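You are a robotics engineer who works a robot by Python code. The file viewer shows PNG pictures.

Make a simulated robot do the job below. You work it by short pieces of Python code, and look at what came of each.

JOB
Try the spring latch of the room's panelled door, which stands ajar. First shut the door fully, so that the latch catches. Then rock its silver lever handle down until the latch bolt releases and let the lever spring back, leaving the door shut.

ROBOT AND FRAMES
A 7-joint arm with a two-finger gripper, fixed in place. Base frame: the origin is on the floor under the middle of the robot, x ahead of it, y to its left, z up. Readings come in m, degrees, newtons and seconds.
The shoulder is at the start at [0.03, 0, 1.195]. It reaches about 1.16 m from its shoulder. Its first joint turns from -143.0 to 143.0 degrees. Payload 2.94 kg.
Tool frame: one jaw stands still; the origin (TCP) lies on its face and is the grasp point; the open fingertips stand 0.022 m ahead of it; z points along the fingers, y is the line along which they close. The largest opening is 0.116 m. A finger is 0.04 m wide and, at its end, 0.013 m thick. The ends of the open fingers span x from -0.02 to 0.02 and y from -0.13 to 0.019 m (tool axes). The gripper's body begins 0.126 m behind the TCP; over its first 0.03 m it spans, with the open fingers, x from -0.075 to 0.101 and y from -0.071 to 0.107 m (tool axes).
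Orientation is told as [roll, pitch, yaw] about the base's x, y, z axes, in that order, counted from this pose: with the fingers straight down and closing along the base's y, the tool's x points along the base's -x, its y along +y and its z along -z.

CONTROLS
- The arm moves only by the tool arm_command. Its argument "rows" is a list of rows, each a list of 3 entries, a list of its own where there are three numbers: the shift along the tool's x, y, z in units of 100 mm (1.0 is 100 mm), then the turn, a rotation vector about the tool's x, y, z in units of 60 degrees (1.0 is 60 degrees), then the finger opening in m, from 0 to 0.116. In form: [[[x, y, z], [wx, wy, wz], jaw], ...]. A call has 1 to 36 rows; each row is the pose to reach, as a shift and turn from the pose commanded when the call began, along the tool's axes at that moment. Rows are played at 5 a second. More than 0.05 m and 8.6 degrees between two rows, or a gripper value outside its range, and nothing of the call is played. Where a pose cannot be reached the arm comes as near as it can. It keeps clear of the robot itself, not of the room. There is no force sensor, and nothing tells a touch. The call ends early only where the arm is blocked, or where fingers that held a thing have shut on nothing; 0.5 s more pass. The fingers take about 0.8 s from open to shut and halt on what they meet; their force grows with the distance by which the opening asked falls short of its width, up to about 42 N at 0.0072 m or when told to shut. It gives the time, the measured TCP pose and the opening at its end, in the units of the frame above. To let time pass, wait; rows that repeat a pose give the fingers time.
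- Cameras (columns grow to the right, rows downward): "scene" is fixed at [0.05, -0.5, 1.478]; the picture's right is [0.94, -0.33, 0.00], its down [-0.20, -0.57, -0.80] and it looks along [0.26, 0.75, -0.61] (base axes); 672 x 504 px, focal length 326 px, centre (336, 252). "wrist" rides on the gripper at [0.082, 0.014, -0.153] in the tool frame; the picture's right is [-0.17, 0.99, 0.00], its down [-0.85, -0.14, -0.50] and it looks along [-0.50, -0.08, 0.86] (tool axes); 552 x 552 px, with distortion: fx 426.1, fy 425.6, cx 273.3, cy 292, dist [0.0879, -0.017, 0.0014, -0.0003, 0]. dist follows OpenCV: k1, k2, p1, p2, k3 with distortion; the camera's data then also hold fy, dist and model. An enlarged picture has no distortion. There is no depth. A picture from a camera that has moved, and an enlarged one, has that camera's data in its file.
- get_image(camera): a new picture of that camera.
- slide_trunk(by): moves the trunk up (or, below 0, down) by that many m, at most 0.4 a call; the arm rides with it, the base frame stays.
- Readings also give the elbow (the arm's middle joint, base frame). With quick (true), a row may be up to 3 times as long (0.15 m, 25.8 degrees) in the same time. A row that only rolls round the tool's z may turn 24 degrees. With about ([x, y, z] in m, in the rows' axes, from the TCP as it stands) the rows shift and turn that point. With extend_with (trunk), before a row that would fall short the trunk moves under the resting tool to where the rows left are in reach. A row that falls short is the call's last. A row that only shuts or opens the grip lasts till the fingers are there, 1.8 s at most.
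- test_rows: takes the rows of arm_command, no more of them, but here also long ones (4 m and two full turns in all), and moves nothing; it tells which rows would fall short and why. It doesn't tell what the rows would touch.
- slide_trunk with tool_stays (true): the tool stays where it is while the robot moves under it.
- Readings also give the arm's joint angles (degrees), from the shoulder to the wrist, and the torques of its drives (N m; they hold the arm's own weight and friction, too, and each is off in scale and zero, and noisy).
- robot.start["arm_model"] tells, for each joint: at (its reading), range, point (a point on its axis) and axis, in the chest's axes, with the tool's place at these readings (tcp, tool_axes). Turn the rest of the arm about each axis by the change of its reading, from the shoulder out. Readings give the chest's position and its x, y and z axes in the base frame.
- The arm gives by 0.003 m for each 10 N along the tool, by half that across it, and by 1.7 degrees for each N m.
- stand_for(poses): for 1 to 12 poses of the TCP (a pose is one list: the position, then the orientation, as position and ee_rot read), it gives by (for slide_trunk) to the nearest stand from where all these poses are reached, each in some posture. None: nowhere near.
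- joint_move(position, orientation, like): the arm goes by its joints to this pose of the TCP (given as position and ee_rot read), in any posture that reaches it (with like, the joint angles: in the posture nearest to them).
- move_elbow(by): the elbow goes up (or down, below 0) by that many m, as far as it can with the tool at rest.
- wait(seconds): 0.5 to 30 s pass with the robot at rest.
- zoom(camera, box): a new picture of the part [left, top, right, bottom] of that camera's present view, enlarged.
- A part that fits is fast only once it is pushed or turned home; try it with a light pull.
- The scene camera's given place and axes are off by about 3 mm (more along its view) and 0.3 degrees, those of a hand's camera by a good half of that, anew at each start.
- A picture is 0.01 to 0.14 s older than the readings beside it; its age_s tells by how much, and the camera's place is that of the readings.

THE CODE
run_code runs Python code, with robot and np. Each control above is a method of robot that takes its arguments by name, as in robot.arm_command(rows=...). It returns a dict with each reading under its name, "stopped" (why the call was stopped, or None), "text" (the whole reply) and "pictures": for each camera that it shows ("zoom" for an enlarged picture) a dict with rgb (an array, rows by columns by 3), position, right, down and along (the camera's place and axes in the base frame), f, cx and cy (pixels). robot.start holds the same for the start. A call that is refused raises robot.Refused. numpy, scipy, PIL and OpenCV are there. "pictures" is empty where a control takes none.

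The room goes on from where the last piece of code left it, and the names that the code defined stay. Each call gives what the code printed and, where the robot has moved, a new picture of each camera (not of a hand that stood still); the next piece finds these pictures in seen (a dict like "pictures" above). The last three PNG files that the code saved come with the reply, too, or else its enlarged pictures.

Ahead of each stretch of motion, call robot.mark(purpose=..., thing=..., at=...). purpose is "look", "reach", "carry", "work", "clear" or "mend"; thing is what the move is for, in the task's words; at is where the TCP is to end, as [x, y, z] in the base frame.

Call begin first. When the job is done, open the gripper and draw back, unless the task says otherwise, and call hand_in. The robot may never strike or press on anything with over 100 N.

Request:
begin()

```text
The code runs in /workdir/runs/start0.
t: 0.0
position: [0.472, -0.198, 1.159]
ee_rot: [0.0, 0.0, 0.0]
width: 0.1159
joint angles: [22.2, 9.7, 2.3, 24.9, -5.1, 17.1, -21.2]
joint torques: [0.2, -17.15, -1.34, -3.89, 0.02, -0.08, -0.08]
elbow: [0.3235, -0.1379, 1.6255]
trunk travel left (down, up): [-0.374, 0.116]
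chest position: [0.0016, -0.0014, 1.2786]
chest axes: [[1.0, -0.0002, -0.0016], [0.0002, 1.0, 0.0008], [0.0016, -0.0008, 1.0]]
at 0 s; pictures: scene, wrist
```

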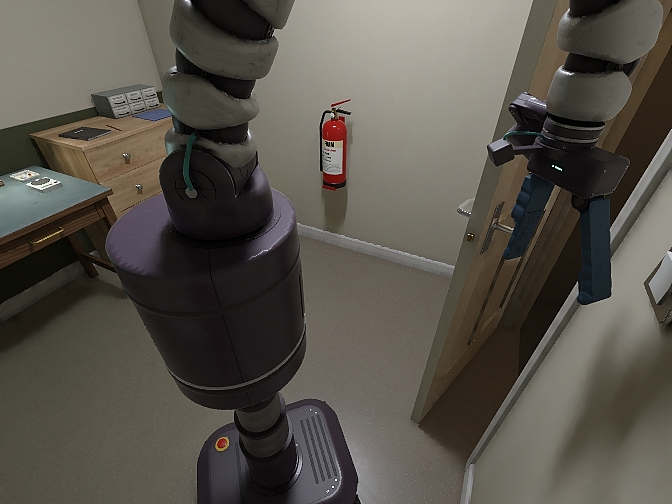

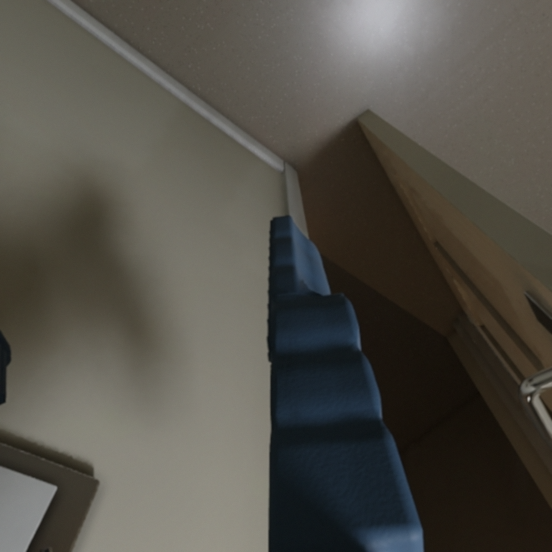

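```python
import json
from PIL import Image
s=robot.start
for k,v in s.items():
    if k not in('pictures',): print(k, v)
for c,p in s['pictures'].items():
    print(c,{k:v for k,v in p.items() if k!='rgb'})
a=robot.zoom(camera='scene',box=[400,120,600,320])
b=robot.zoom(camera='scene',box=[336,0,672,504])
c=robot.zoom(camera='scene',box=[440,180,530,270])
for i,x in enumerate((a,b,c)):
    print({k:v for k,v in x['pictures']['zoom'].items() if k!='rgb'}, x['pictures']['zoom']['rgb'].shape)
```

```text
stopped None
text t: 0.0
position: [0.472, -0.198, 1.159]
ee_rot: [0.0, 0.0, 0.0]
width: 0.1159
joint angles: [22.2, 9.7, 2.3, 24.9, -5.1, 17.1, -21.2]
joint torques: [0.2, -17.15, -1.34, -3.89, 0.02, -0.08, -0.08]
elbow: [0.3235, -0.1379, 1.6255]
trunk travel left (down, up): [-0.374, 0.116]
chest position: [0.0016, -0.0014, 1.2786]
chest axes: [[1.0, -0.0002, -0.0016], [0.0002, 1.0, 0.0008], [0.0016, -0.0008, 1.0]]
t 0.0
position [0.472, -0.198, 1.159]
ee_rot [0.0, 0.0, 0.0]
width 0.1159
joint angles [22.2, 9.7, 2.3, 24.9, -5.1, 17.1, -21.2]
joint torques [0.2, -17.15, -1.34, -3.89, 0.02, -0.08, -0.08]
elbow [0.3235, -0.1379, 1.6255]
trunk travel left (down, up) [-0.374, 0.116]
chest position [0.0016, -0.0014, 1.2786]
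chest axes [[1.0, -0.0002, -0.0016], [0.0002, 1.0, 0.0008], [0.0016, -0.0008, 1.0]]
arm_model {'at': [22.23, 9.75, 2.29, 24.88, -5.12, 17.07, -21.25], 'range': [[-141.0, 141.0], [-24.0, 37.0], [-36.0, 36.0], [-17.0, 37.0], [-164.0, 164.0], [-39.0, 39.0], [-172.0, 172.0]], 'point': [[0.0281, 0.001, -0.084], [0.0595, -0.0118, 0.1326], [0.12, -0.0395, 0.2516], [0.3189, -0.1374, 0.3475], [0.3686, -0.1567, 0.3049], [0.4675, -0.1952, 0.1454], [0.4676, -0.1952, 0.0854]], 'axis': [[0.0016, -0.0008, -1.0], [1.1348, 2.7771, -0.0004], [1.6169, -0.6609, -0.9741], [1.6524, 3.632, 0.2788], [0.7278, -0.2832, -0.6245], [1.0877, 2.7959, -0.0002], [0.0022, -0.0009, -1.0]], 'slides': [False, False, False, False, False, False, False], 'tcp': [0.4681, -0.1954, -0.1176], 'tool_axes': [[-1.0, 0.0002, -0.0022], [0.0002, 1.0, -0.0009], [0.0022, -0.0009, -1.0]]}
scene {'position': array([ 0.05 , -0.5  ,  1.478]), 'right': array([ 0.9438, -0.3304,  0.    ]), 'down': array([-0.2002, -0.5719, -0.7955]), 'along': array([ 0.2628,  0.7508, -0.6059]), 'f': 326.3, 'cx': 336.0, 'cy': 252.0, 'age_s': 0.113}
wrist {'position': array([ 0.3888, -0.1831,  1.3128]), 'right': array([1.666e-01, 9.860e-01, 4.000e-04]), 'down': array([ 0.8526, -0.1442,  0.5023]), 'along': array([ 0.4953, -0.0834, -0.8647]), 'f': 426.1, 'cx': 273.3, 'cy': 292.0, 'fy': 425.6, 'dist': array([ 0.0879, -0.017 ,  0.0014, -0.0003,  0.    ]), 'model': 'radial', 'age_s': 0.103}
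{'position': array([ 0.05 , -0.5  ,  1.478]), 'right': array([ 0.9438, -0.3304,  0.    ]), 'down': array([-0.2002, -0.5719, -0.7955]), 'along': array([ 0.2628,  0.7508, -0.6059]), 'f': 822.2, 'cx': -77.3, 'cy': 332.6, 'age_s': 0.113} (504, 672, 3)
{'position': array([ 0.05 , -0.5  ,  1.478]), 'right': array([ 0.9438, -0.3304,  0.    ]), 'down': array([-0.2002, -0.5719, -0.7955]), 'along': array([ 0.2628,  0.7508, -0.6059]), 'f': 326.3, 'cx': 336.0, 'cy': 252.0, 'age_s': 0.113} (504, 672, 3)
{'position': array([ 0.05 , -0.5  ,  1.478]), 'right': array([ 0.9438, -0.3304,  0.    ]), 'down': array([-0.2002, -0.5719, -0.7955]), 'along': array([ 0.2628,  0.7508, -0.6059]), 'f': 1827.2, 'cx': -498.4, 'cy': 403.2, 'age_s': 0.113} (504, 672, 3)
at 0 s; pictures: 002_zoom.png, 003_zoom.png, 004_zoom.png
```

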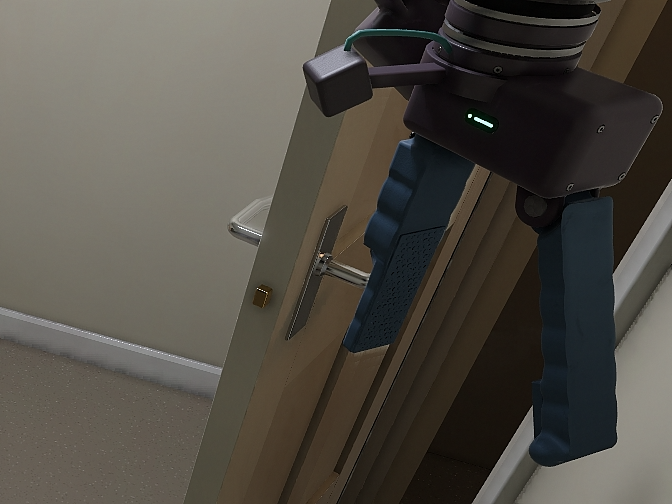

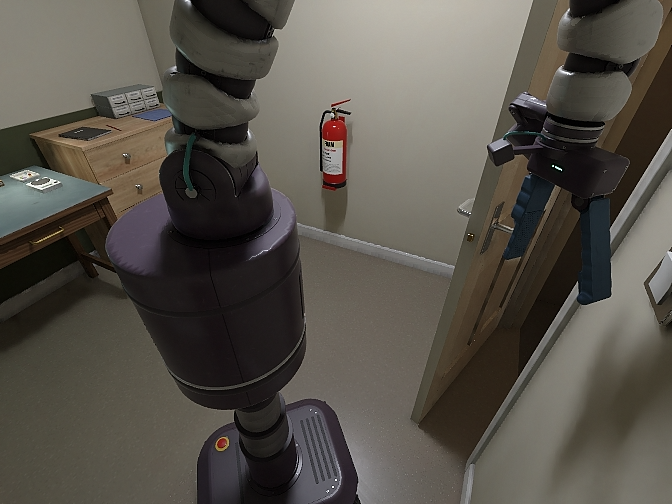

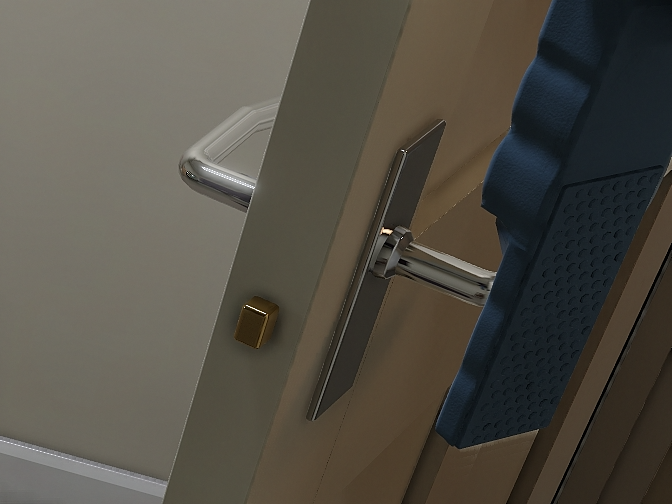

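```python
import cv2
from scipy.spatial.transform import Rotation as Rot
def ray(p,u,v):
    if 'dist' in p and p['dist'] is not None:
        K=np.array([[p['f'],0,p['cx']],[0,p.get('fy',p['f']),p['cy']],[0,0,1]])
        x,y=cv2.undistortPoints(np.array([[[u,v]]],float),K,np.array(p['dist']))[0,0]
    else:
        x,y=(u-p['cx'])/p['f'],(v-p['cy'])/p['f']
    d=np.array(p['along'])+x*np.array(p['right'])+y*np.array(p['down'])
    return np.array(p['position']),d/np.linalg.norm(d)
def onz(p,u,v,z=0):
    o,d=ray(p,u,v); return o+d*(z-o[2])/d[2]
def proj(p,P):
    P=np.array(P,float)-np.array(p['position'])
    x,y,z=P@p['right'],P@p['down'],P@p['along']
    x/=z;y/=z
    if 'dist' in p:
        k1,k2,p1,p2,k3=p['dist'];r=x*x+y*y;c=1+k1*r+k2*r*r+k3*r**3
        x,y=x*c+2*p1*x*y+p2*(r+2*x*x),y*c+p1*(r+2*y*y)+2*p2*x*y
    return np.array([p['cx']+p['f']*x,p['cy']+p.get('fy',p['f'])*y])
def tri(*obs):
    A=np.zeros((3,3));b=np.zeros(3);rs=[]
    for p,u,v in obs:
        o,d=ray(p,u,v);M=np.eye(3)-np.outer(d,d);A+=M;b+=M@o;rs.append((o,M))
    P=np.linalg.solve(A,b)
    return P,[np.linalg.norm(M@(P-o)) for o,M in rs]
def Z(cam,box,name=None,gain=1):
    p=robot.zoom(camera=cam,box=box)['pictures']['zoom']
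    if name:
        im=(255*(p['rgb']/255.)**(1/gain)).astype(np.uint8)
        Image.fromarray(im).save(name)
    return p
S0=s['pictures']['scene'];W0=s['pictures']['wrist']
z1=Z('scene',[390,384,550,504],'a.png',1.6)
z2=Z('scene',[440,270,600,390],'b.png',1.8)
z3=Z('wrist',[250,80,552,440],'c.png',1.8)
```

```text
at 0 s; pictures: a.png, b.png, c.png
```

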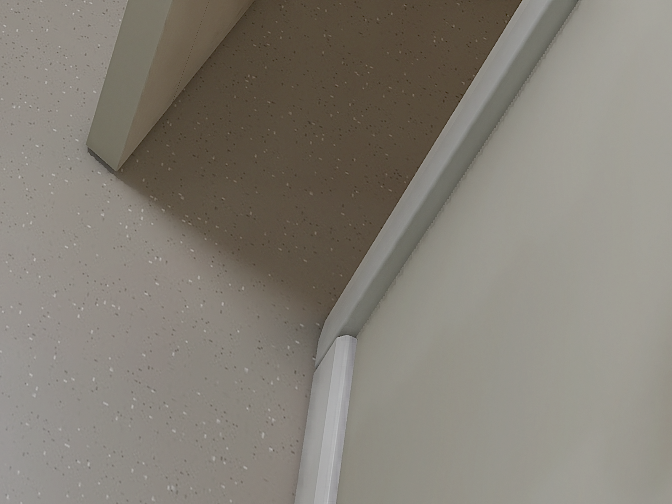

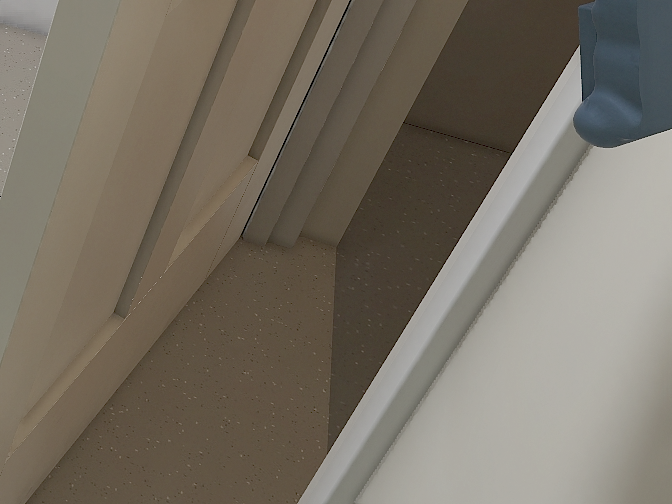

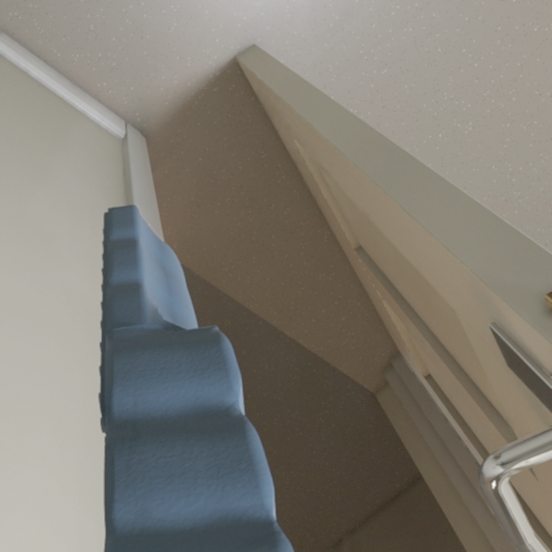

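```python
np.set_printoptions(precision=4,suppress=True)
print('edge out',onz(z1,88,148,0.008),onz(z3,254,44,0.008),tri((z1,88,148),(z3,254,44)))
print('edge in',onz(z1,117,171,0.008),onz(z3,235,57,0.008),tri((z1,117,171),(z3,235,57)))
print('hinge',onz(z2,241,238,0.008),onz(z3,400,352,0.008),tri((z2,241,238),(z3,400,352)))
print('door bottom',onz(z2,26,504,0.008), onz(z1,253,0,0.008))
for uv in [(243,240),(265,247),(271,243),(290,249),(300,238),(336,246),(328,455)]: print('jamb far',uv,onz(z2,*uv))
for uv in [(315,370),(321,326),(294,504)]: print('jamb near',uv,onz(z1,*uv))
for uv in [(126,123),(146,138),(0,33),(377,393),(188,268)]: print('jamb near w',uv,onz(z3,*uv))
for uv in [(75,0),(284,159)]: print('skirt w',uv,onz(W0,*uv))
for uv in [(302,236),(451,280)]: print('skirt far',uv,onz(S0,*uv))
z4=Z('wrist',[452,260,552,440],'a.png',1.8)
z5=Z('scene',[440,180,530,270],'b.png',1.6)
z6=Z('scene',[520,140,672,340],'c.png',1.6)
```

```text
edge out [0.5967 0.0537 0.008 ] [0.5965 0.0513 0.008 ] (array([0.595 , 0.0508, 0.0142]), [np.float64(0.0007966067438663619), np.float64(0.0007966067438662204)])
edge in [0.6134 0.0227 0.008 ] [0.613  0.0154 0.008 ] (array([0.6081, 0.0144, 0.0263]), [np.float64(0.0025016192672324307), np.float64(0.002501619267232419)])
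hinge [1.3257 0.3517 0.008 ] [1.3238 0.3486 0.008 ] (array([1.3119, 0.3421, 0.0243]), [np.float64(0.00032317089125265356), np.float64(0.00032317089125234434)])
door bottom [0.8251 0.1198 0.008 ] [0.8617 0.1398 0.008 ]
jamb far (243, 240) [1.3328 0.3526 0.    ]
jamb far (265, 247) [1.3525 0.3329 0.    ]
jamb far (271, 243) [1.3652 0.3358 0.    ]
jamb far (290, 249) [1.3821 0.3189 0.    ]
jamb far (300, 238) [ 1.4089  0.3296 -0.    ]
jamb far (336, 246) [1.4449 0.3024 0.    ]
jamb far (328, 455) [1.2015 0.0579 0.    ]
jamb near (315, 370) [ 0.698  -0.1968  0.    ]
jamb near (321, 326) [ 0.7268 -0.1675  0.    ]
jamb near (294, 504) [ 0.6155 -0.2777  0.    ]
jamb near w (126, 123) [ 0.6997 -0.2014  0.    ]
jamb near w (146, 138) [ 0.735  -0.1671  0.    ]
jamb near w (0, 33) [ 0.5018 -0.4033  0.    ]
jamb near w (377, 393) [1.4414 0.3025 0.    ]
jamb near w (188, 268) [ 1.0299 -0.1158  0.    ]
skirt w (75, 0) [ 0.2369 -0.6523  0.    ]
skirt w (284, 159) [ 0.6909 -0.2012 -0.    ]
skirt far (302, 236) [0.5044 1.6204 0.    ]
skirt far (451, 280) [1.3177 0.7831 0.    ]
at 0 s; pictures: a.png, b.png, c.png
```

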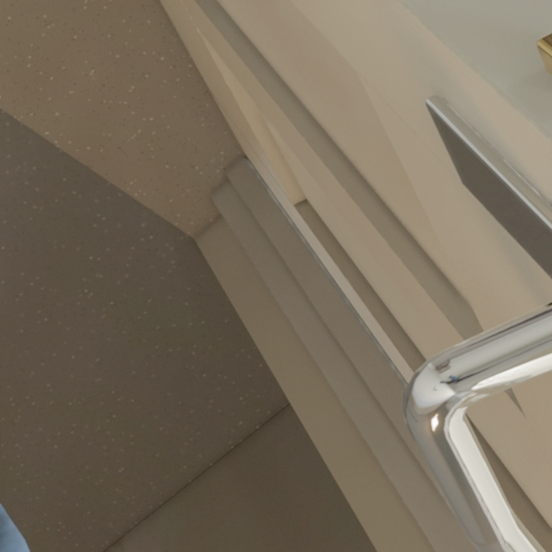

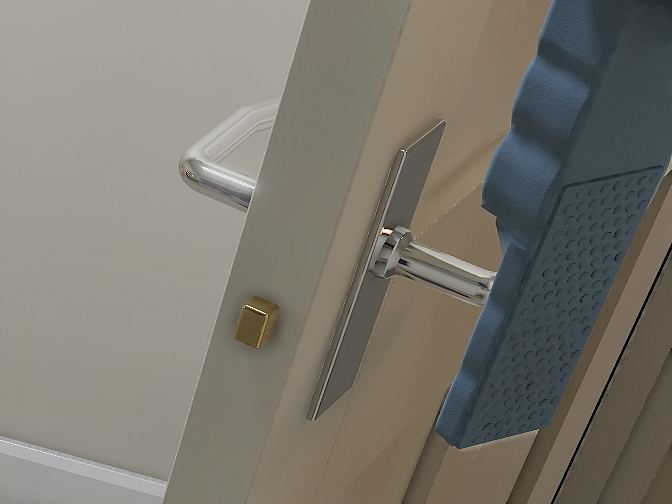

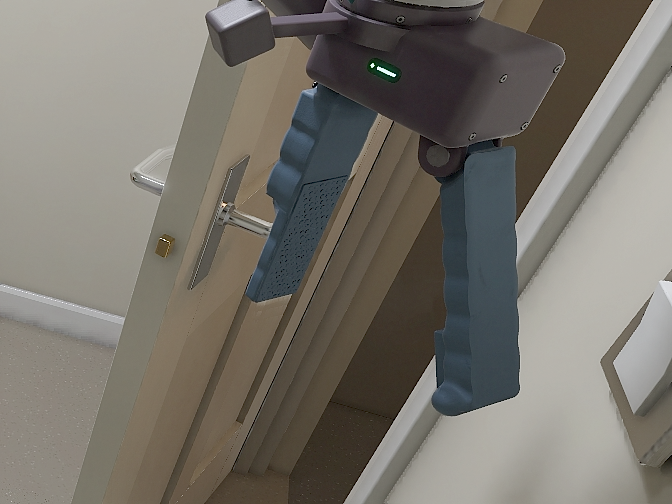

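```python
E=np.array([0.612,0.019,0]);Hh=np.array([1.323,0.349,0])
ud=(Hh-E)/np.linalg.norm(Hh-E);nd=np.array([-ud[1],ud[0],0]);print(np.degrees(np.arctan2(ud[1],ud[0])),np.linalg.norm(Hh-E))
def onpl(p,u,v,P,n):
    o,d=ray(p,u,v);return o+d*((P-o)@n)/(d@n)
def loc(P): return np.array([(P-E)@ud,(P-E)@nd,P[2]])
P,r=tri((z5,313,420),(z4,426,101));print('plate low corner',P,r,loc(P))
P,r=tri((z5,352,387),(z4,462,182));print('plate low corner2',P,r,loc(P))
for nm,uv in [('pl',(313,420)),('pl2',(352,387)),('pt',(406,151)),('pt2',(446,121)),('ros',(385,251))]:
    print(nm,loc(onpl(z5,*uv,E-0.004*nd,nd)))
for nm,uv in [('edge in top',(411,0)),('edge in bot',(247,504)),('edge out top',(309,0)),('edge out bot',(163,504)),('bolt',(263,318))]:
    print(nm,loc(onpl(z5,*uv,E,ud)))
for a in (0.055,0.06,0.065):
    print(a,'room elbow',loc(onpl(z5,197,168,E+a*ud,ud)),loc(onpl(z5,252,196,E+a*ud,ud)),'far',loc(onpl(z5,490,290,E+a*ud,ud)),loc(onpl(z4,432,392,E+a*ud,ud)))
z7=Z('scene',[445,185,501,227],'a.png',1.3)
```

```text
24.89766543849197 0.783850113223185
plate low corner [0.6429 0.023  0.9429] [np.float64(0.0007156550976462978), np.float64(0.000715655097646462)] [ 0.0297 -0.0094  0.9429]
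plate low corner2 [0.6768 0.0377 0.9439] [np.float64(0.0011506201278046416), np.float64(0.0011506201278046568)] [ 0.0666 -0.0103  0.9439]
pl [ 0.0504 -0.004   0.9285]
pl2 [ 0.0934 -0.004   0.9263]
pt [ 0.0522 -0.004   1.0778]
pt2 [ 0.0939 -0.004   1.077 ]
ros [ 0.0711 -0.004   1.0173]
edge in top [ 0.     -0.0026  1.166 ]
edge in bot [-0.     -0.0024  0.9035]
edge out top [-0.      0.0363  1.153 ]
edge out bot [0.     0.0367 0.8795]
bolt [-0.      0.0163  1.0035]
0.055 room elbow [0.055  0.0866 1.0307] [0.055  0.057  1.0276] far [ 0.055  -0.056   1.0278] [ 0.055  -0.0568  1.0251]
0.06 room elbow [0.06   0.0886 1.0279] [0.06   0.0589 1.0247] far [ 0.06   -0.0549  1.025 ] [ 0.06   -0.0564  1.0209]
0.065 room elbow [0.065  0.0907 1.025 ] [0.065  0.0607 1.0218] far [ 0.065  -0.0538  1.0221] [ 0.065  -0.0559  1.0167]
at 0 s; pictures: a.png
```

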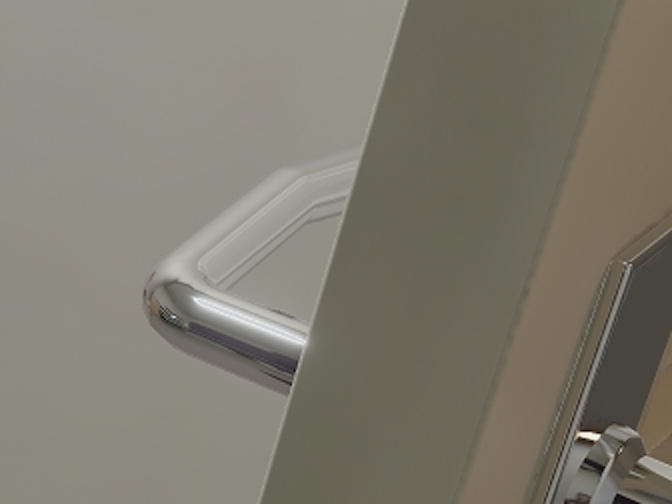

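```python
print('lever end',loc(onz(z7,293,181,1.028)),loc(onz(z7,172,290,1.028)),loc(onz(z7,355,170,1.028)))
from scipy.optimize import least_squares
am=s['arm_model'];q0=np.array(am['at']);rng=np.array(am['range'])
print(am.keys())
R0=np.diag([-1.,1,-1])
def rpy2R(r): return Rot.from_euler('xyz',r,degrees=True).as_matrix()@R0
def R2rpy(R): return Rot.from_matrix(R@R0.T).as_euler('xyz',degrees=True)
def frame(ang,opt='A',roll=0,pitch=0,yaw=0):
    a=np.radians(ang);u=np.array([np.cos(a),np.sin(a),0]);n=np.array([-u[1],u[0],0])
    z=-n;y=np.array([0,0,1.]) if opt=='A' else np.array([0,0,-1.])
    R=np.c_[np.cross(y,z),y,z]
    R=Rot.from_rotvec(n*np.radians(roll)).as_matrix()@Rot.from_rotvec(u*np.radians(pitch)).as_matrix()@Rot.from_rotvec([0,0,np.radians(yaw)]).as_matrix()@R
    return R
HP=Hh+0.04*nd
def dpt(ang,r,off,z):
    a=np.radians(ang);u=np.array([np.cos(a),np.sin(a),0]);n=np.array([-u[1],u[0],0])
    return HP-r*u+off*n+np.array([0,0,z])
for opt in 'AB':
  for pitch in (0,20):
    poses=[]
    for ang,off,roll in [(25,0.16,0),(25,0.05,0),(35,0.05,0),(45,0.05,0),(45,0.05,45)]:
        r=0.729-0.075*np.cos(np.radians(roll));z=1.027-0.075*np.sin(np.radians(roll))
        R=frame(ang,opt,roll,pitch)
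        poses.append([*map(float,dpt(ang,r,off,z)),*map(float,R2rpy(R))])
    print(opt,pitch,np.array(poses), frame(25,opt,0,pitch)[:,2])
    print(robot.stand_for(poses=poses)['text'])
```

```text
lever end [0.1306 0.0986 1.028 ] [0.0622 0.0924 1.028 ] [0.1465 0.0909 1.028 ]
dict_keys(['at', 'range', 'point', 'axis', 'slides', 'tcp', 'tool_axes'])
A 0 [[   0.6458    0.2539    1.027    90.        0.     -155.    ]
 [   0.6923    0.1542    1.027    90.        0.     -155.    ]
 [   0.7418    0.0511    1.027    90.        0.     -145.    ]
 [   0.8084   -0.0418    1.027    90.        0.     -135.    ]
 [   0.7928   -0.0573    0.974    90.      -45.     -135.    ]] [ 0.4226 -0.9063  0.    ]
by: -0.2
A 20 [[   0.6458    0.2539    1.027    70.        0.     -155.    ]
 [   0.6923    0.1542    1.027    70.        0.     -155.    ]
 [   0.7418    0.0511    1.027    70.        0.     -145.    ]
 [   0.8084   -0.0418    1.027    70.        0.     -135.    ]
 [   0.7928   -0.0573    0.974    70.      -45.     -135.    ]] [ 0.3971 -0.8517 -0.342 ]
by: -0.1
B 0 [[  0.6458   0.2539   1.027  -90.       0.      25.    ]
 [  0.6923   0.1542   1.027  -90.       0.      25.    ]
 [  0.7418   0.0511   1.027  -90.       0.      35.    ]
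 [  0.8084  -0.0418   1.027  -90.       0.      45.    ]
 [  0.7928  -0.0573   0.974  -90.      45.      45.    ]] [ 0.4226 -0.9063  0.    ]
by: -0.2
B 20 [[  0.6458   0.2539   1.027  -70.       0.      25.    ]
 [  0.6923   0.1542   1.027  -70.       0.      25.    ]
 [  0.7418   0.0511   1.027  -70.       0.      35.    ]
 [  0.8084  -0.0418   1.027  -70.      -0.      45.    ]
 [  0.7928  -0.0573   0.974  -70.      45.      45.    ]] [ 0.3971 -0.8517 -0.342 ]
by: -0.1
at 0 s; pictures: scene, wrist
```

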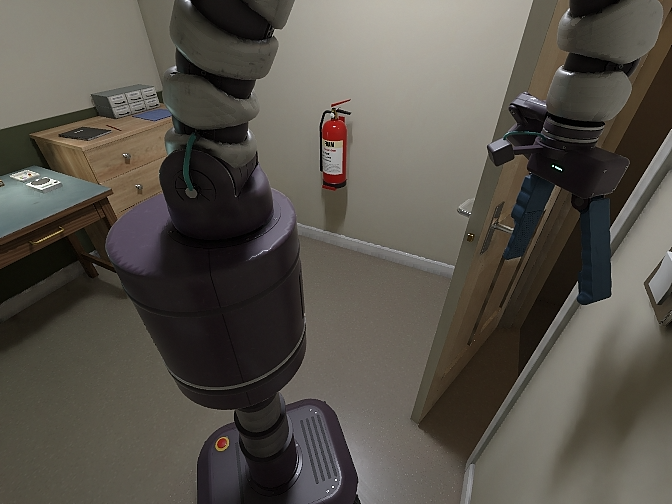

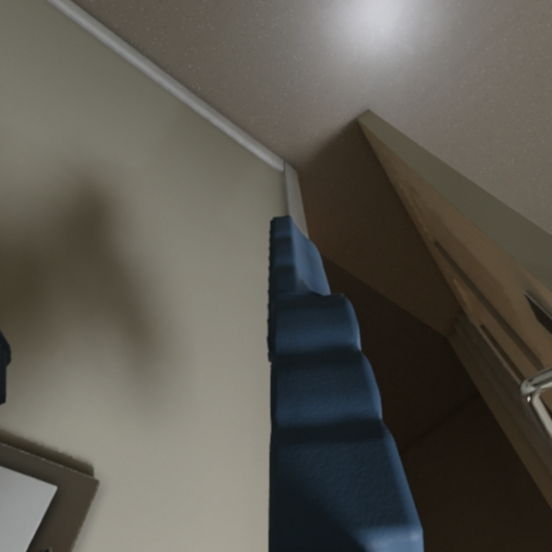

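```python
from scipy.spatial.transform import Slerp
from scipy.interpolate import CubicSpline
print('switch',tri((W0,99,480),(S0,660,321)),tri((W0,57,487),(S0,658,303)))
def fk(q,chest=np.array(s['chest position'])):
    R=np.eye(3);t=np.zeros(3);pts=[]
    for i in range(7):
        p=np.array(am['point'][i]);a=np.array(am['axis'][i])
        pts.append(R@p+t+chest)
        Ri=Rot.from_rotvec(a*np.radians(q[i]-q0[i])).as_matrix()
        t=t+R@(p-Ri@p);R=R@Ri
    return R@np.array(am['tcp'])+t+chest,R@np.array(am['tool_axes']).T,np.array(pts)
def ik(P,R,qs):
    def f(q):
        p,r,_=fk(q);return np.r_[(p-P)*100,Rot.from_matrix(r@R.T).as_rotvec()*30,(q-qs)*np.array([1,3,2,4,1,3,1])*0.002]
    o=least_squares(f,np.clip(qs,rng[:,0]+.1,rng[:,1]-.1),bounds=(rng[:,0],rng[:,1]));return o.x,np.abs(o.fun[:6]).max()
def mkrows(Pc,Rc,poses):
    return [[(Rc.T@(P-Pc)*10).tolist(),(Rot.from_matrix(Rc.T@R).as_rotvec()/np.radians(60)).tolist(),float(j)] for P,R,j in poses]
Pc=np.array(s['position']);Rc=rpy2R(s['ee_rot'])
def approach(P0,opt,dz=0,N=24):
    Pe=dpt(25,0.729-0.06,0.16,1.035+dz);Re=frame(25,opt)
    ctrl=np.array([P0,[0.42,0.0,1.04+dz],[0.44,0.22,1.04+dz],Pe])
    sl=Slerp([0,1],Rot.from_matrix([Rc,Re]));out=[]
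    for t in np.linspace(0,1,N+1)[1:]:
        P=(1-t)**3*ctrl[0]+3*t*(1-t)**2*ctrl[1]+3*t*t*(1-t)*ctrl[2]+t**3*ctrl[3]
        out.append((P,sl(t).as_matrix(),0.06))
    return out
for opt in 'AB':
  for dz in (0.15,0.2):
    ps=approach(Pc,opt,dz,20)
    for ang,off,roll in [(25,0.1,0),(25,0.05,0),(30,0.05,0),(35,0.05,0),(40,0.05,0),(45,0.05,0),(45,0.05,15),(45,0.05,30),(45,0.05,45)]:
        r=0.729-0.06*np.cos(np.radians(roll));z=1.035+dz-0.06*np.sin(np.radians(roll))
        ps.append((dpt(ang,r,off,z),frame(ang,opt,roll),0.06))
    print(opt,dz,robot.test_rows(rows=mkrows(Pc,Rc,ps))['text'])
    q=q0.copy()
    for i,(P,R,j) in enumerate(ps):
        q,e=ik(P,R,q)
        if i%4==3 or i in(21,25,28): print(i,q.round(0),round(e,2),fk(q)[2][3].round(2),fk(q)[2][5].round(2))
```

```text
switch (array([ 0.6331, -0.3508,  1.1001]), [np.float64(0.010123907773459012), np.float64(0.01012390777345942)]) (array([ 0.5907, -0.3453,  1.1432]), [np.float64(0.0040919644256901914), np.float64(0.004091964425690297)])
A 0.15 would fall short: row 5, 6, 7, 8, 9, 10, 11, 12, 13, 14, 15, 16, 17, 18, 19, 20, 21, 22, 23, 24, 25, 26, 27 (row 5: joint 4 at its end (1 is at the shoulder); short by 0.023 m and 7.0 degrees; another posture of the arm reaches the last pose; with extend_with the robot looks for a place from which the rows are in reach)
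3 [16.  7.  4. 34.  8.  0. -6.] 0.0 [ 0.29 -0.11  1.67] [ 0.35 -0.08  1.42]
7 [-20.  10. -14.  37.  19. -10.  70.] 1.92 [0.29 0.19 1.61] [0.29 0.08 1.37]
11 [-41.  12. -28.  35.  98.  -7.  57.] 0.0 [0.15 0.31 1.52] [0.26 0.24 1.3 ]
15 [-30.  18. -21.  23. 124. -24.  37.] 0.0 [0.26 0.28 1.45] [0.35 0.39 1.23]
19 [-46.  28.   4.   6.  94. -31.  20.] 3.78 [0.31 0.25 1.29] [0.46 0.44 1.21]
21 [-37.  29.   4.   6.  91. -29.  20.] 2.5 [0.34 0.2  1.29] [0.52 0.36 1.2 ]
23 [-26.  29.   4.   6.  83. -24.  21.] 0.08 [0.37 0.13 1.28] [0.58 0.26 1.19]
25 [-18.  32.   7.   1.  83. -17.  13.] 0.0 [0.37 0.06 1.24] [0.61 0.13 1.18]
27 [-18.  31.   7.   4.  76. -17.  -7.] 0.0 [0.38 0.06 1.25] [0.61 0.13 1.15]
28 [-23.  31.  11.   4.  73. -16. -18.] 0.0 [0.37 0.06 1.25] [0.6  0.12 1.14]
A 0.2 would fall short: row 5, 6, 7, 8, 9, 10, 11, 12, 13, 14, 15, 16, 17, 18, 19, 20, 21, 22, 23, 24, 25, 26, 27 (row 5: joint 4 at its end (1 is at the shoulder); short by 0.015 m and 4.0 degrees; another posture of the arm reaches the last pose; with extend_with the robot looks for a place from which the rows are in reach)
3 [16.  5.  4. 34.  9.  2. -5.] 0.0 [ 0.28 -0.1   1.69] [ 0.35 -0.08  1.44]
7 [-20.   6. -14.  37.  17.  -7.  68.] 2.03 [0.26 0.17 1.65] [0.3  0.09 1.42]
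11 [-42.   9. -26.  36.  97.  -7.  51.] 0.0 [0.14 0.3  1.56] [0.26 0.24 1.34]
15 [-33.  16. -21.  25. 126. -23.  34.] 0.0 [0.24 0.29 1.49] [0.35 0.39 1.28]
19 [-46.  27.   4.   6.  92. -32.  16.] 3.17 [0.32 0.25 1.32] [0.47 0.45 1.25]
21 [-37.  27.   4.   6.  90. -30.  16.] 1.84 [0.35 0.2  1.31] [0.54 0.37 1.25]
23 [-30.  31.   7.  -0.  90. -24.   2.] 0.0 [0.35 0.13 1.24] [0.58 0.26 1.23]
25 [-20.  32.   8.  -2.  93. -16.  -1.] 0.0 [0.37 0.06 1.23] [0.61 0.13 1.23]
27 [-21.  33.   9.  -1.  90. -16. -26.] 0.0 [0.36 0.06 1.22] [0.61 0.13 1.2 ]
28 [-23.  33.  11.  -2.  91. -16. -40.] 0.0 [0.35 0.06 1.21] [0.6  0.12 1.19]
B 0.15 every row is in reach
3 [  0.   7. -10.  30.  -0.  11.   4.] 0.0 [0.32 0.06 1.65] [0.43 0.   1.42]
7 [-23.   9. -21.  29.   4.  16.  28.] 0.0 [0.25 0.23 1.59] [0.41 0.19 1.4 ]
11 [-29.  13. -25.  21.  -5.  26.  44.] 0.0 [0.23 0.28 1.52] [0.41 0.34 1.34]
15 [-33.  23. -16.  10. -45.  38.  38.] 0.0 [0.29 0.28 1.39] [0.44 0.44 1.27]
19 [-46.  28.  -3.   5. -80.  36.  19.] 3.77 [0.27 0.28 1.29] [0.46 0.44 1.21]
21 [-37.  29.  -3.   6. -83.  34.  19.] 2.5 [0.31 0.24 1.29] [0.52 0.36 1.2 ]
23 [-26.  29.  -3.   6. -90.  29.  22.] 0.08 [0.35 0.18 1.28] [0.58 0.26 1.19]
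25 [ -11.   27.   -6.   11. -102.   24.   38.] 0.0 [0.39 0.11 1.32] [0.61 0.13 1.18]
27 [ -13.   29.   -4.    9. -104.   23.    6.] 0.0 [0.38 0.11 1.28] [0.61 0.13 1.16]
28 [ -13.   29.   -3.   10. -105.   23.   -5.] 0.0 [0.38 0.1  1.28] [0.6  0.12 1.14]
B 0.2 every row is in reach
3 [ 0.  6. -9. 30. -1. 13.  3.] 0.0 [0.3  0.06 1.67] [0.43 0.   1.45]
7 [-23.   7. -19.  29.   2.  17.  26.] 0.0 [0.23 0.22 1.62] [0.41 0.19 1.43]
11 [-30.  11. -24.  22.  -6.  27.  40.] 0.0 [0.22 0.27 1.55] [0.41 0.34 1.39]
15 [-31.  20. -18.  12. -40.  38.  36.] 0.0 [0.28 0.28 1.43] [0.44 0.44 1.32]
19 [-46.  27.  -3.   6. -82.  37.  15.] 3.16 [0.28 0.29 1.32] [0.47 0.45 1.25]
21 [-37.  27.  -3.   6. -84.  35.  15.] 1.83 [0.32 0.24 1.31] [0.54 0.37 1.25]
23 [-25.  24.  -5.  12. -87.  29.  32.] 0.0 [0.37 0.19 1.37] [0.58 0.26 1.23]
25 [ -11.   23.   -7.   15. -100.   24.   42.] 0.0 [0.4  0.12 1.38] [0.61 0.13 1.23]
27 [ -12.   25.   -6.   14. -103.   24.   15.] 0.0 [0.4  0.11 1.36] [0.61 0.13 1.21]
28 [ -12.   25.   -5.   15. -105.   24.    3.] 0.0 [0.4  0.11 1.36] [0.6  0.12 1.19]
at 0 s; pictures: scene, wrist
```

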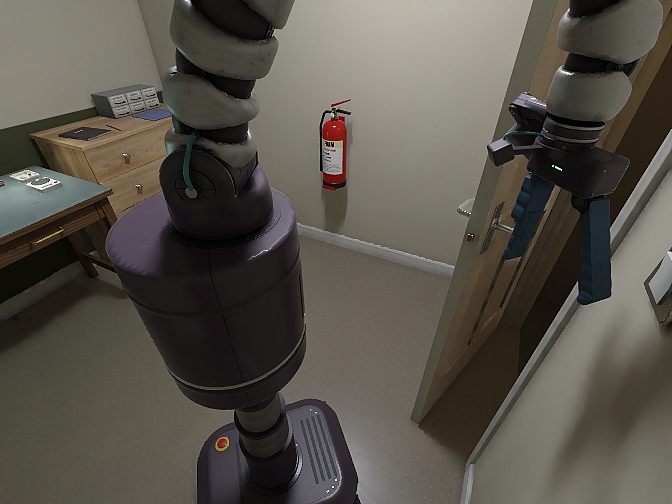

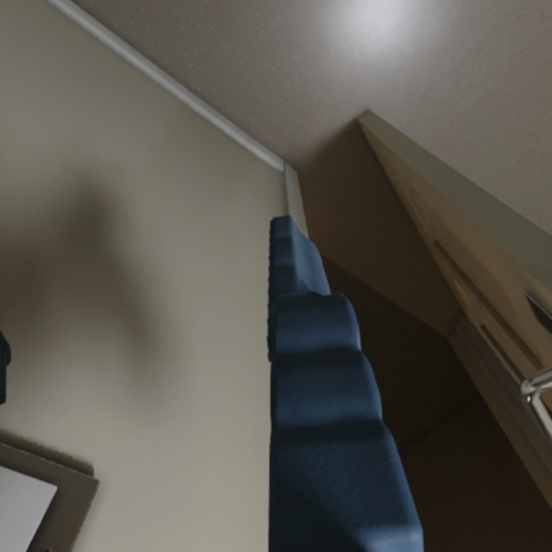

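```python
def boxpts(x,y,z,n=4): return np.array([[a,b,c] for a in np.linspace(*x,n) for b in np.linspace(*y,n) for c in np.linspace(*z,n)])
def handpts(j): return np.r_[boxpts((-.02,.02),(-j-.02,.03),(-.126,.022),6),boxpts((-.08,.11),(-.08,.11),(-.22,-.126)),boxpts((-.06,.06),(-.06,.06),(-.34,-.22))]
def dbox(L,lo,hi): return np.linalg.norm(np.maximum(0,np.maximum(np.array(lo)-L,L-np.array(hi))),axis=1).min()
nw=np.array([-1,1,0])/2**.5;uw=np.array([1,1,0])/2**.5
def clear(P,R,j):
    W=handpts(j)@R.T+P;L=np.c_[(W-E)@ud,(W-E)@nd,W[:,2]]
    return dbox(L,[-0.015,0,0],[.79,.04,2.1]),dbox(L,[0.04,-0.07,1.0],[.2,.11,1.05]),(W@nw).min()+0.63
def approach(P0,dz=0,N=22):
    Pe=dpt(25,0.729-0.06,0.145,1.005+dz);Re=frame(25,'B')
    ctrl=np.array([P0,[0.45,0.0,P0[2]+.005],[0.44,0.27,1.005+dz],Pe])
    sl=Slerp([0,1],Rot.from_matrix([Rc,Re]));out=[]
    for k in np.linspace(0,1,N+1)[1:]:
        t=0.5*k+0.5*(3*k*k-2*k**3)
        P=(1-t)**3*ctrl[0]+3*t*(1-t)**2*ctrl[1]+3*t*t*(1-t)*ctrl[2]+t**3*ctrl[3]
        out.append((P,sl(np.clip(t,0,1)**1.3).as_matrix(),0.116-(0.116-0.065)*min(1,t*3)))
    return out
ps=approach(Pc,0.17)
print(robot.test_rows(rows=mkrows(Pc,Rc,ps))['text'])
pp,rr=Pc,Rc
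for P,R,j in ps:
    print(P.round(3),np.round(clear(P-[0,0,.17],R,j),3),round(np.linalg.norm(P-pp),3),round(np.degrees(Rot.from_matrix(rr.T@R).magnitude()),1));pp,rr=P,R
```

```text
every row is in reach
[ 0.47  -0.183  1.159] [0.096 0.149 0.057] 0.016 0.8
[ 0.468 -0.163  1.16 ] [0.078 0.142 0.074] 0.019 1.4
[ 0.466 -0.141  1.161] [0.063 0.134 0.096] 0.023 2.0
[ 0.464 -0.115  1.161] [0.053 0.124 0.12 ] 0.026 2.6
[ 0.462 -0.087  1.162] [0.048 0.112 0.147] 0.029 3.1
[ 0.461 -0.056  1.163] [0.055 0.099 0.174] 0.031 3.6
[ 0.461 -0.024  1.164] [0.055 0.086 0.202] 0.032 4.1
[0.461 0.009 1.165] [0.052 0.09  0.231] 0.033 4.5
[0.463 0.042 1.167] [0.05  0.091 0.253] 0.033 4.9
[0.467 0.075 1.168] [0.057 0.101 0.275] 0.033 5.2
[0.473 0.106 1.169] [0.08  0.106 0.294] 0.031 5.5
[0.48  0.134 1.17 ] [0.071 0.099 0.311] 0.03 5.6
[0.49  0.16  1.171] [0.073 0.085 0.326] 0.028 5.8
[0.503 0.182 1.172] [0.085 0.069 0.337] 0.025 5.8
[0.517 0.201 1.173] [0.101 0.056 0.344] 0.023 5.8
[0.533 0.215 1.173] [0.114 0.053 0.348] 0.022 5.6
[0.551 0.226 1.174] [0.122 0.059 0.349] 0.021 5.4
[0.569 0.233 1.174] [0.127 0.064 0.346] 0.02 5.1
[0.588 0.236 1.175] [0.129 0.065 0.34 ] 0.019 4.8
[0.607 0.237 1.175] [0.128 0.063 0.333] 0.018 4.3
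[0.624 0.236 1.175] [0.126 0.058 0.325] 0.017 3.7
[0.639 0.234 1.175] [0.122 0.052 0.316] 0.015 3.1
at 0 s; pictures: scene, wrist
```

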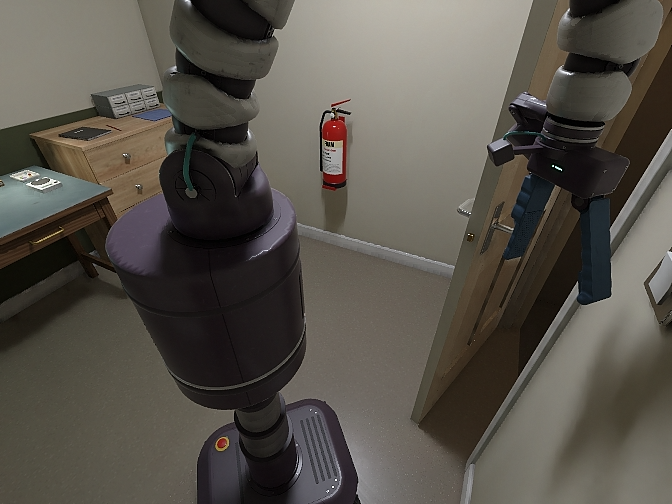

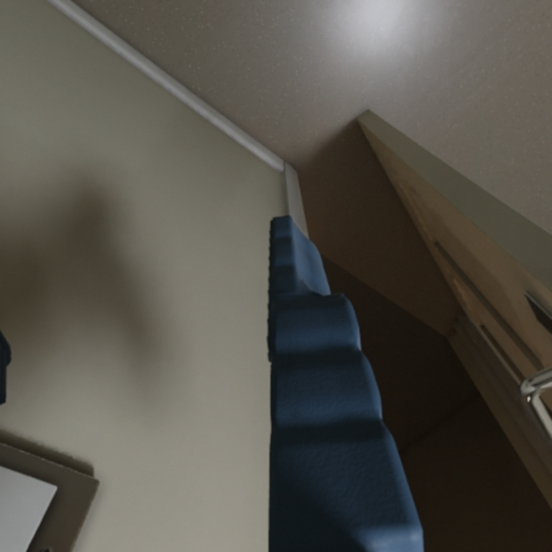

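```python
Ppre=dpt(25,0.729-0.06,0.145,1.005)
robot.mark(purpose='reach',thing='silver lever handle',at=Ppre.tolist())
r=robot.slide_trunk(by=-0.17);print(r['text'])
```

```text
t: 2.4
position: [0.4711, -0.1963, 0.9901]
ee_rot: [0.0, -0.1, 0.0]
width: 0.1159
joint angles: [22.2, 9.7, 2.3, 24.8, -5.2, 17.1, -21.2]
joint torques: [-0.37, -16.96, -1.02, -3.91, -0.01, -0.22, -0.12]
elbow: [0.3231, -0.1378, 1.4568]
trunk travel left (down, up): [-0.204, 0.286]
chest position: [0.0032, -0.0011, 1.1095]
chest axes: [[1.0, 0.0, -0.0016], [0.0, 1.0, 0.0007], [0.0016, -0.0007, 1.0]]
at 2 s; pictures: scene, wrist
```

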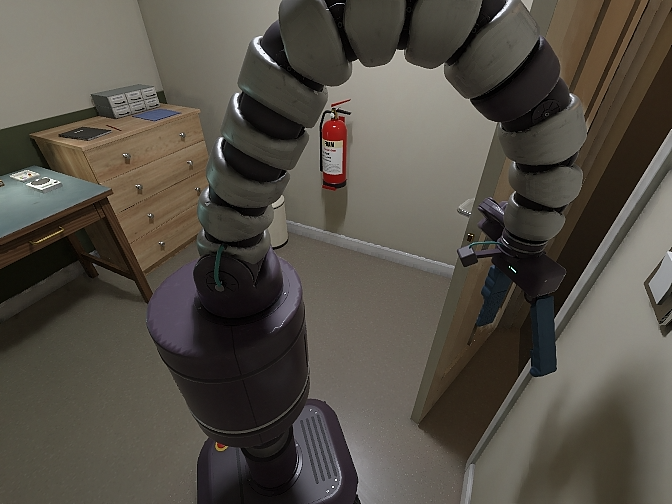

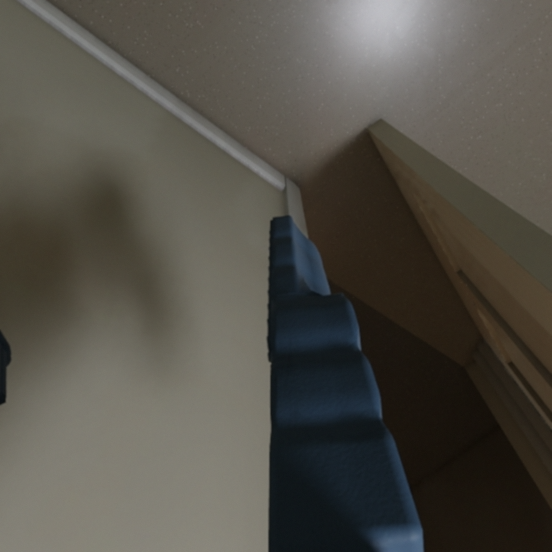

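```python
Pc=np.array([0.4715,-0.197,0.9895]);Rc=R0.copy()
def approach(P0,N=20):
    Pe=Ppre;Re=frame(25,'B')
    ctrl=np.array([P0,[0.43,0.0,P0[2]+.005],[0.43,0.27,1.005],Pe])
    sl=Slerp([0,1],Rot.from_matrix([Rc,Re]));out=[]
    for k in np.linspace(0,1,N+1)[1:]:
        t=0.5*k+0.5*(3*k*k-2*k**3)
        P=(1-t)**3*ctrl[0]+3*t*(1-t)**2*ctrl[1]+3*t*t*(1-t)*ctrl[2]+t**3*ctrl[3]
        out.append((P,sl(np.clip(t,0,1)**1.3).as_matrix(),0.116-(0.116-0.065)*min(1,t*3)))
    return out
log=[]
def go(ps,**kw):
    global Pc,Rc,r
    r=robot.arm_command(rows=mkrows(Pc,Rc,ps),**kw)
    Pc,Rc=ps[-1][0].copy(),ps[-1][1].copy()
    print(r['text']);print('stopped',r['stopped'])
    Rm=rpy2R(r['ee_rot'])
    print('cmd',Pc,R2rpy(Rc),'err tool mm',Rc.T@(np.array(r['position'])-Pc)*1000,'deg',np.degrees(Rot.from_matrix(Rc.T@Rm).as_rotvec()))
    log.append((Pc.copy(),Rc.copy(),r))
    return r
ps=approach(Pc)
tt=robot.test_rows(rows=mkrows(Pc,Rc,ps))['text'];print(tt)
cl=np.array([clear(*p) for p in ps]).min(0);print(cl)
if 'every row' in tt and cl.min()>0.045: go(ps)
```

```text
every row is in reach
[0.0568 0.0518 0.0604]
t: 6.8
position: [0.6393, 0.2369, 1.0042]
ee_rot: [-90.0, 0.0, 24.7]
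width: 0.0644
joint angles: [-50.2, 34.1, -1.7, 1.8, -80.1, 39.1, 22.4]
joint torques: [0.7, -21.18, -0.14, -10.8, -2.79, 1.03, -0.19]
elbow: [0.3332, 0.3918, 1.0908]
joints allow a turn about the tool's z of: [160.0, -190.0]
trunk travel left (down, up): [-0.204, 0.286]
chest position: [0.001, 0.0038, 1.1096]
chest axes: [[1.0, -0.0001, -0.0019], [0.0001, 1.0, -0.0021], [0.0019, 0.0021, 1.0]]
stopped None
cmd [0.6386 0.234  1.005 ] [-90.   0.  25.] err tool mm [-1.9104  0.8    -2.3471] deg [-0.   0.3  0. ]
at 7 s; pictures: scene, wrist
```

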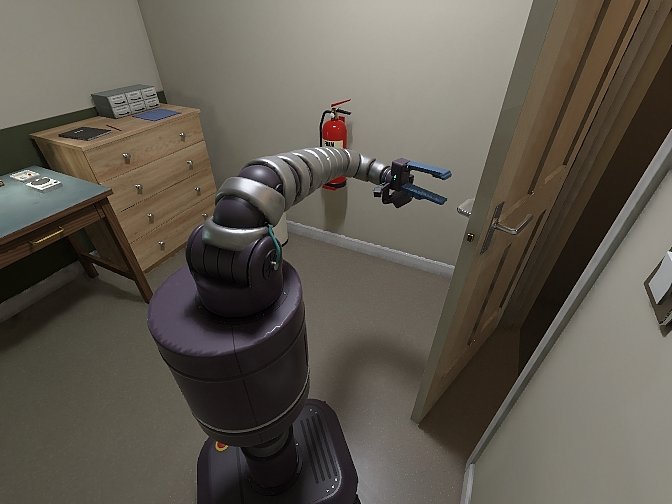

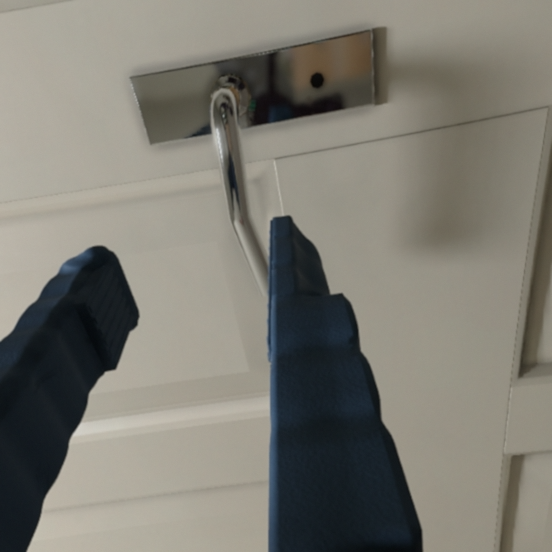

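```python
W1=seen['wrist'];S1=seen['scene']
w1=Z('wrist',[110,10,410,310],'a.png',1.2)
s1=Z('scene',[445,180,545,255],'b.png',1.4)
s2=Z('scene',[390,145,490,220],'c.png',1.4)
print({k:v for k,v in w1.items() if k!='rgb'})
```

```text
{'position': array([0.4999, 0.3411, 0.9899]), 'right': array([ 0.1503,  0.0692, -0.9862]), 'down': array([0.5642, 0.8131, 0.143 ]), 'along': array([ 0.8119, -0.5779,  0.0832]), 'f': 792.5, 'cx': 299.8, 'cy': 513.8, 'age_s': 0.086}
at 7 s; pictures: a.png, b.png, c.png
```

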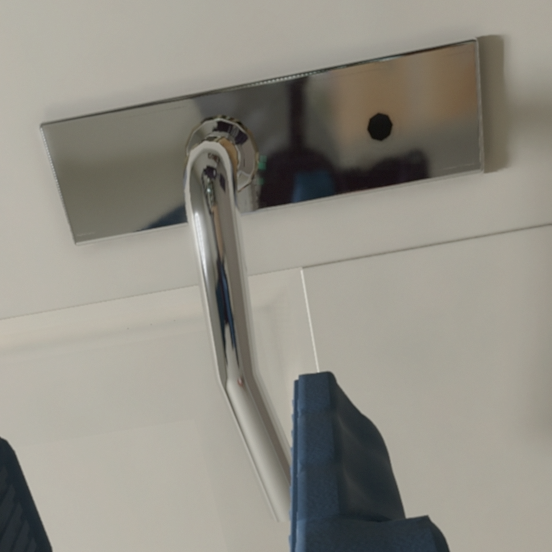

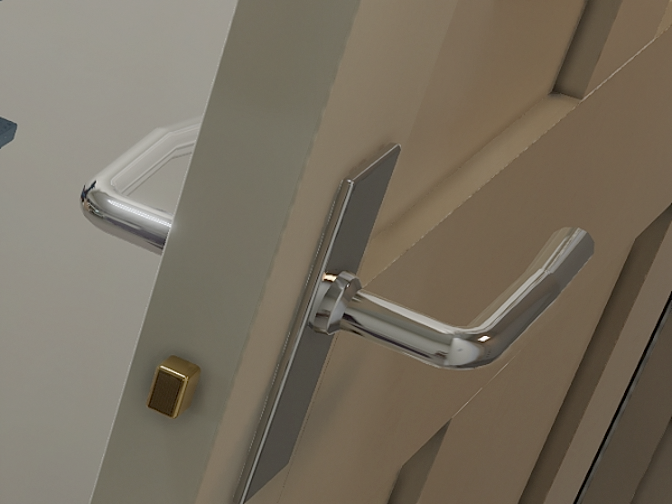

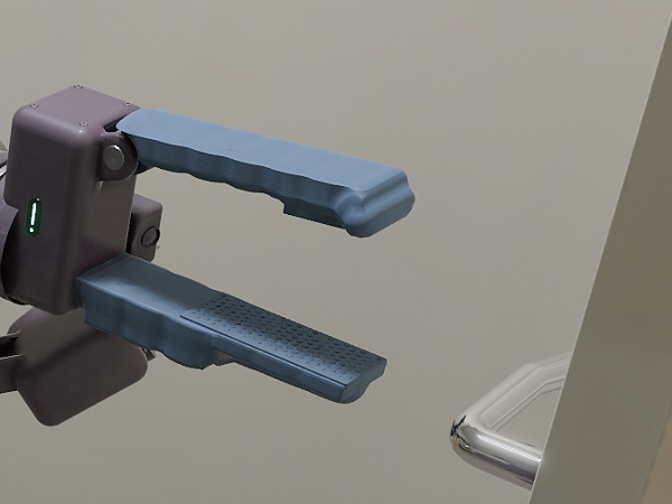

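```python
for nm,a,b in [('elbow',(210,167),(172,292)),('bend',(240,384),(298,192))]:
    P,e=tri((w1,*a),(z7,*b));print(nm,P,loc(P),np.round(e,4))
for n_ in (0.038,0.042,0.046):
  print(n_,[loc(onpl(w1,*uv,E+n_*nd,nd)) for uv in [(41,125),(477,39),(482,171),(76,244),(222,153)]])
for n_ in (0.085,0.09):
  print(n_,[loc(onpl(w1,*uv,E+n_*nd,nd)) for uv in [(185,185),(235,180),(221,385),(256,375),(270,530),(292,490)]])
for n_ in (-0.055,-0.058):
  print(n_,[loc(onpl(s1,*uv,E+n_*nd,nd)) for uv in [(468,348),(548,270),(578,240)]])
# finger check
Rm=rpy2R(r['ee_rot']);Pm=np.array(r['position'])
for x in (.02,-.02): print(proj(s2,Pm+Rm@[x,0,.022]),proj(w1,Pm+Rm@[x,0,.022]))
```

```text
elbow [0.6272 0.1265 1.0243] [0.059  0.0911 1.0243] [0.0045 0.0045]
bend [0.6845 0.1559 1.0269] [0.1234 0.0937 1.0269] [0.0024 0.0024]
0.038 [array([0.0394, 0.038 , 1.0808]), array([0.0387, 0.038 , 0.9323]), array([0.079 , 0.038 , 0.9327]), array([0.0792, 0.038 , 1.0809]), array([0.0582, 0.038 , 1.0216])]
0.042 [array([0.0393, 0.042 , 1.0796]), array([0.0386, 0.042 , 0.933 ]), array([0.0784, 0.042 , 0.9335]), array([0.0786, 0.042 , 1.0797]), array([0.0579, 0.042 , 1.0211])]
0.046 [array([0.0392, 0.046 , 1.0784]), array([0.0386, 0.046 , 0.9338]), array([0.0778, 0.046 , 0.9342]), array([0.078 , 0.046 , 1.0785]), array([0.0575, 0.046 , 1.0207])]
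0.085 [array([0.0611, 0.085 , 1.0294]), array([0.0622, 0.085 , 1.0144]), array([0.1247, 0.085 , 1.0323]), array([0.1231, 0.085 , 1.02  ]), array([0.1838, 0.085 , 1.0265]), array([0.1684, 0.085 , 1.0155])]
0.09 [array([0.0606, 0.09  , 1.0286]), array([0.0617, 0.09  , 1.0139]), array([0.1229, 0.09  , 1.0315]), array([0.1214, 0.09  , 1.0194]), array([0.1809, 0.09  , 1.0258]), array([0.1658, 0.09  , 1.015 ])]
-0.055 [array([ 0.0803, -0.055 ,  1.0155]), array([ 0.1554, -0.055 ,  1.0178]), array([ 0.1849, -0.055 ,  1.0192])]
-0.058 [array([ 0.0667, -0.058 ,  1.0233]), array([ 0.1406, -0.058 ,  1.0255]), array([ 0.1696, -0.058 ,  1.0269])]
[344.8261 392.9073] [283.9559 375.1174]
[392.5811 363.0133] [311.2731 521.3989]
at 7 s; pictures: none, as the robot has not moved
```

```python
def L2B(a,n,z): return E+a*ud+n*nd+np.array([0,0,z])
Pg=L2B(0.128,0.086,1.0125)
robot.mark(purpose='reach',thing='silver lever handle',at=Pg.tolist())
ps=[(Pc+(Pg-Pc)*t,Rc,0.065-0.02*t) for t in (0.12,0.34,0.6,0.82,0.95,1)]
ext=[]
for da in (5,10,15,20,21):
    Rz=Rot.from_euler('z',da,degrees=True).as_matrix();ext.append((HP+Rz@(Pg-HP),Rz@Rc,0.045))
tt=robot.test_rows(rows=mkrows(Pc,Rc,ps+ext))['text'];print(tt)
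if 'every row' in tt:
    go(ps)
    w2=Z('wrist',[100,0,500,400],'a.png',1.2)
    s3=Z('scene',[420,165,520,240],'b.png',1.4)
```

```text
every row is in reach
t: 8.5
position: [0.6922, 0.1523, 1.0112]
ee_rot: [-89.9, -0.1, 24.8]
width: 0.0443
joint angles: [-50.2, 31.5, 4.3, 6.0, -81.2, 34.8, 29.6]
joint torques: [-0.2, -20.79, 0.41, -9.61, -2.66, 1.02, -0.1]
elbow: [0.3787, 0.3513, 1.1271]
joints allow a turn about the tool's z of: [160.0, -200.0]
trunk travel left (down, up): [-0.204, 0.286]
chest position: [0.0012, 0.0037, 1.11]
chest axes: [[1.0, 0.0001, -0.002], [-0.0001, 1.0, -0.0019], [0.002, 0.0019, 1.0]]
stopped None
cmd [0.6919 0.1509 1.0125] [-90.   0.  25.] err tool mm [-0.8675  1.3    -1.1456] deg [-0.0998  0.1999  0.1002]
at 8 s; pictures: scene, wrist, a.png, b.png
```

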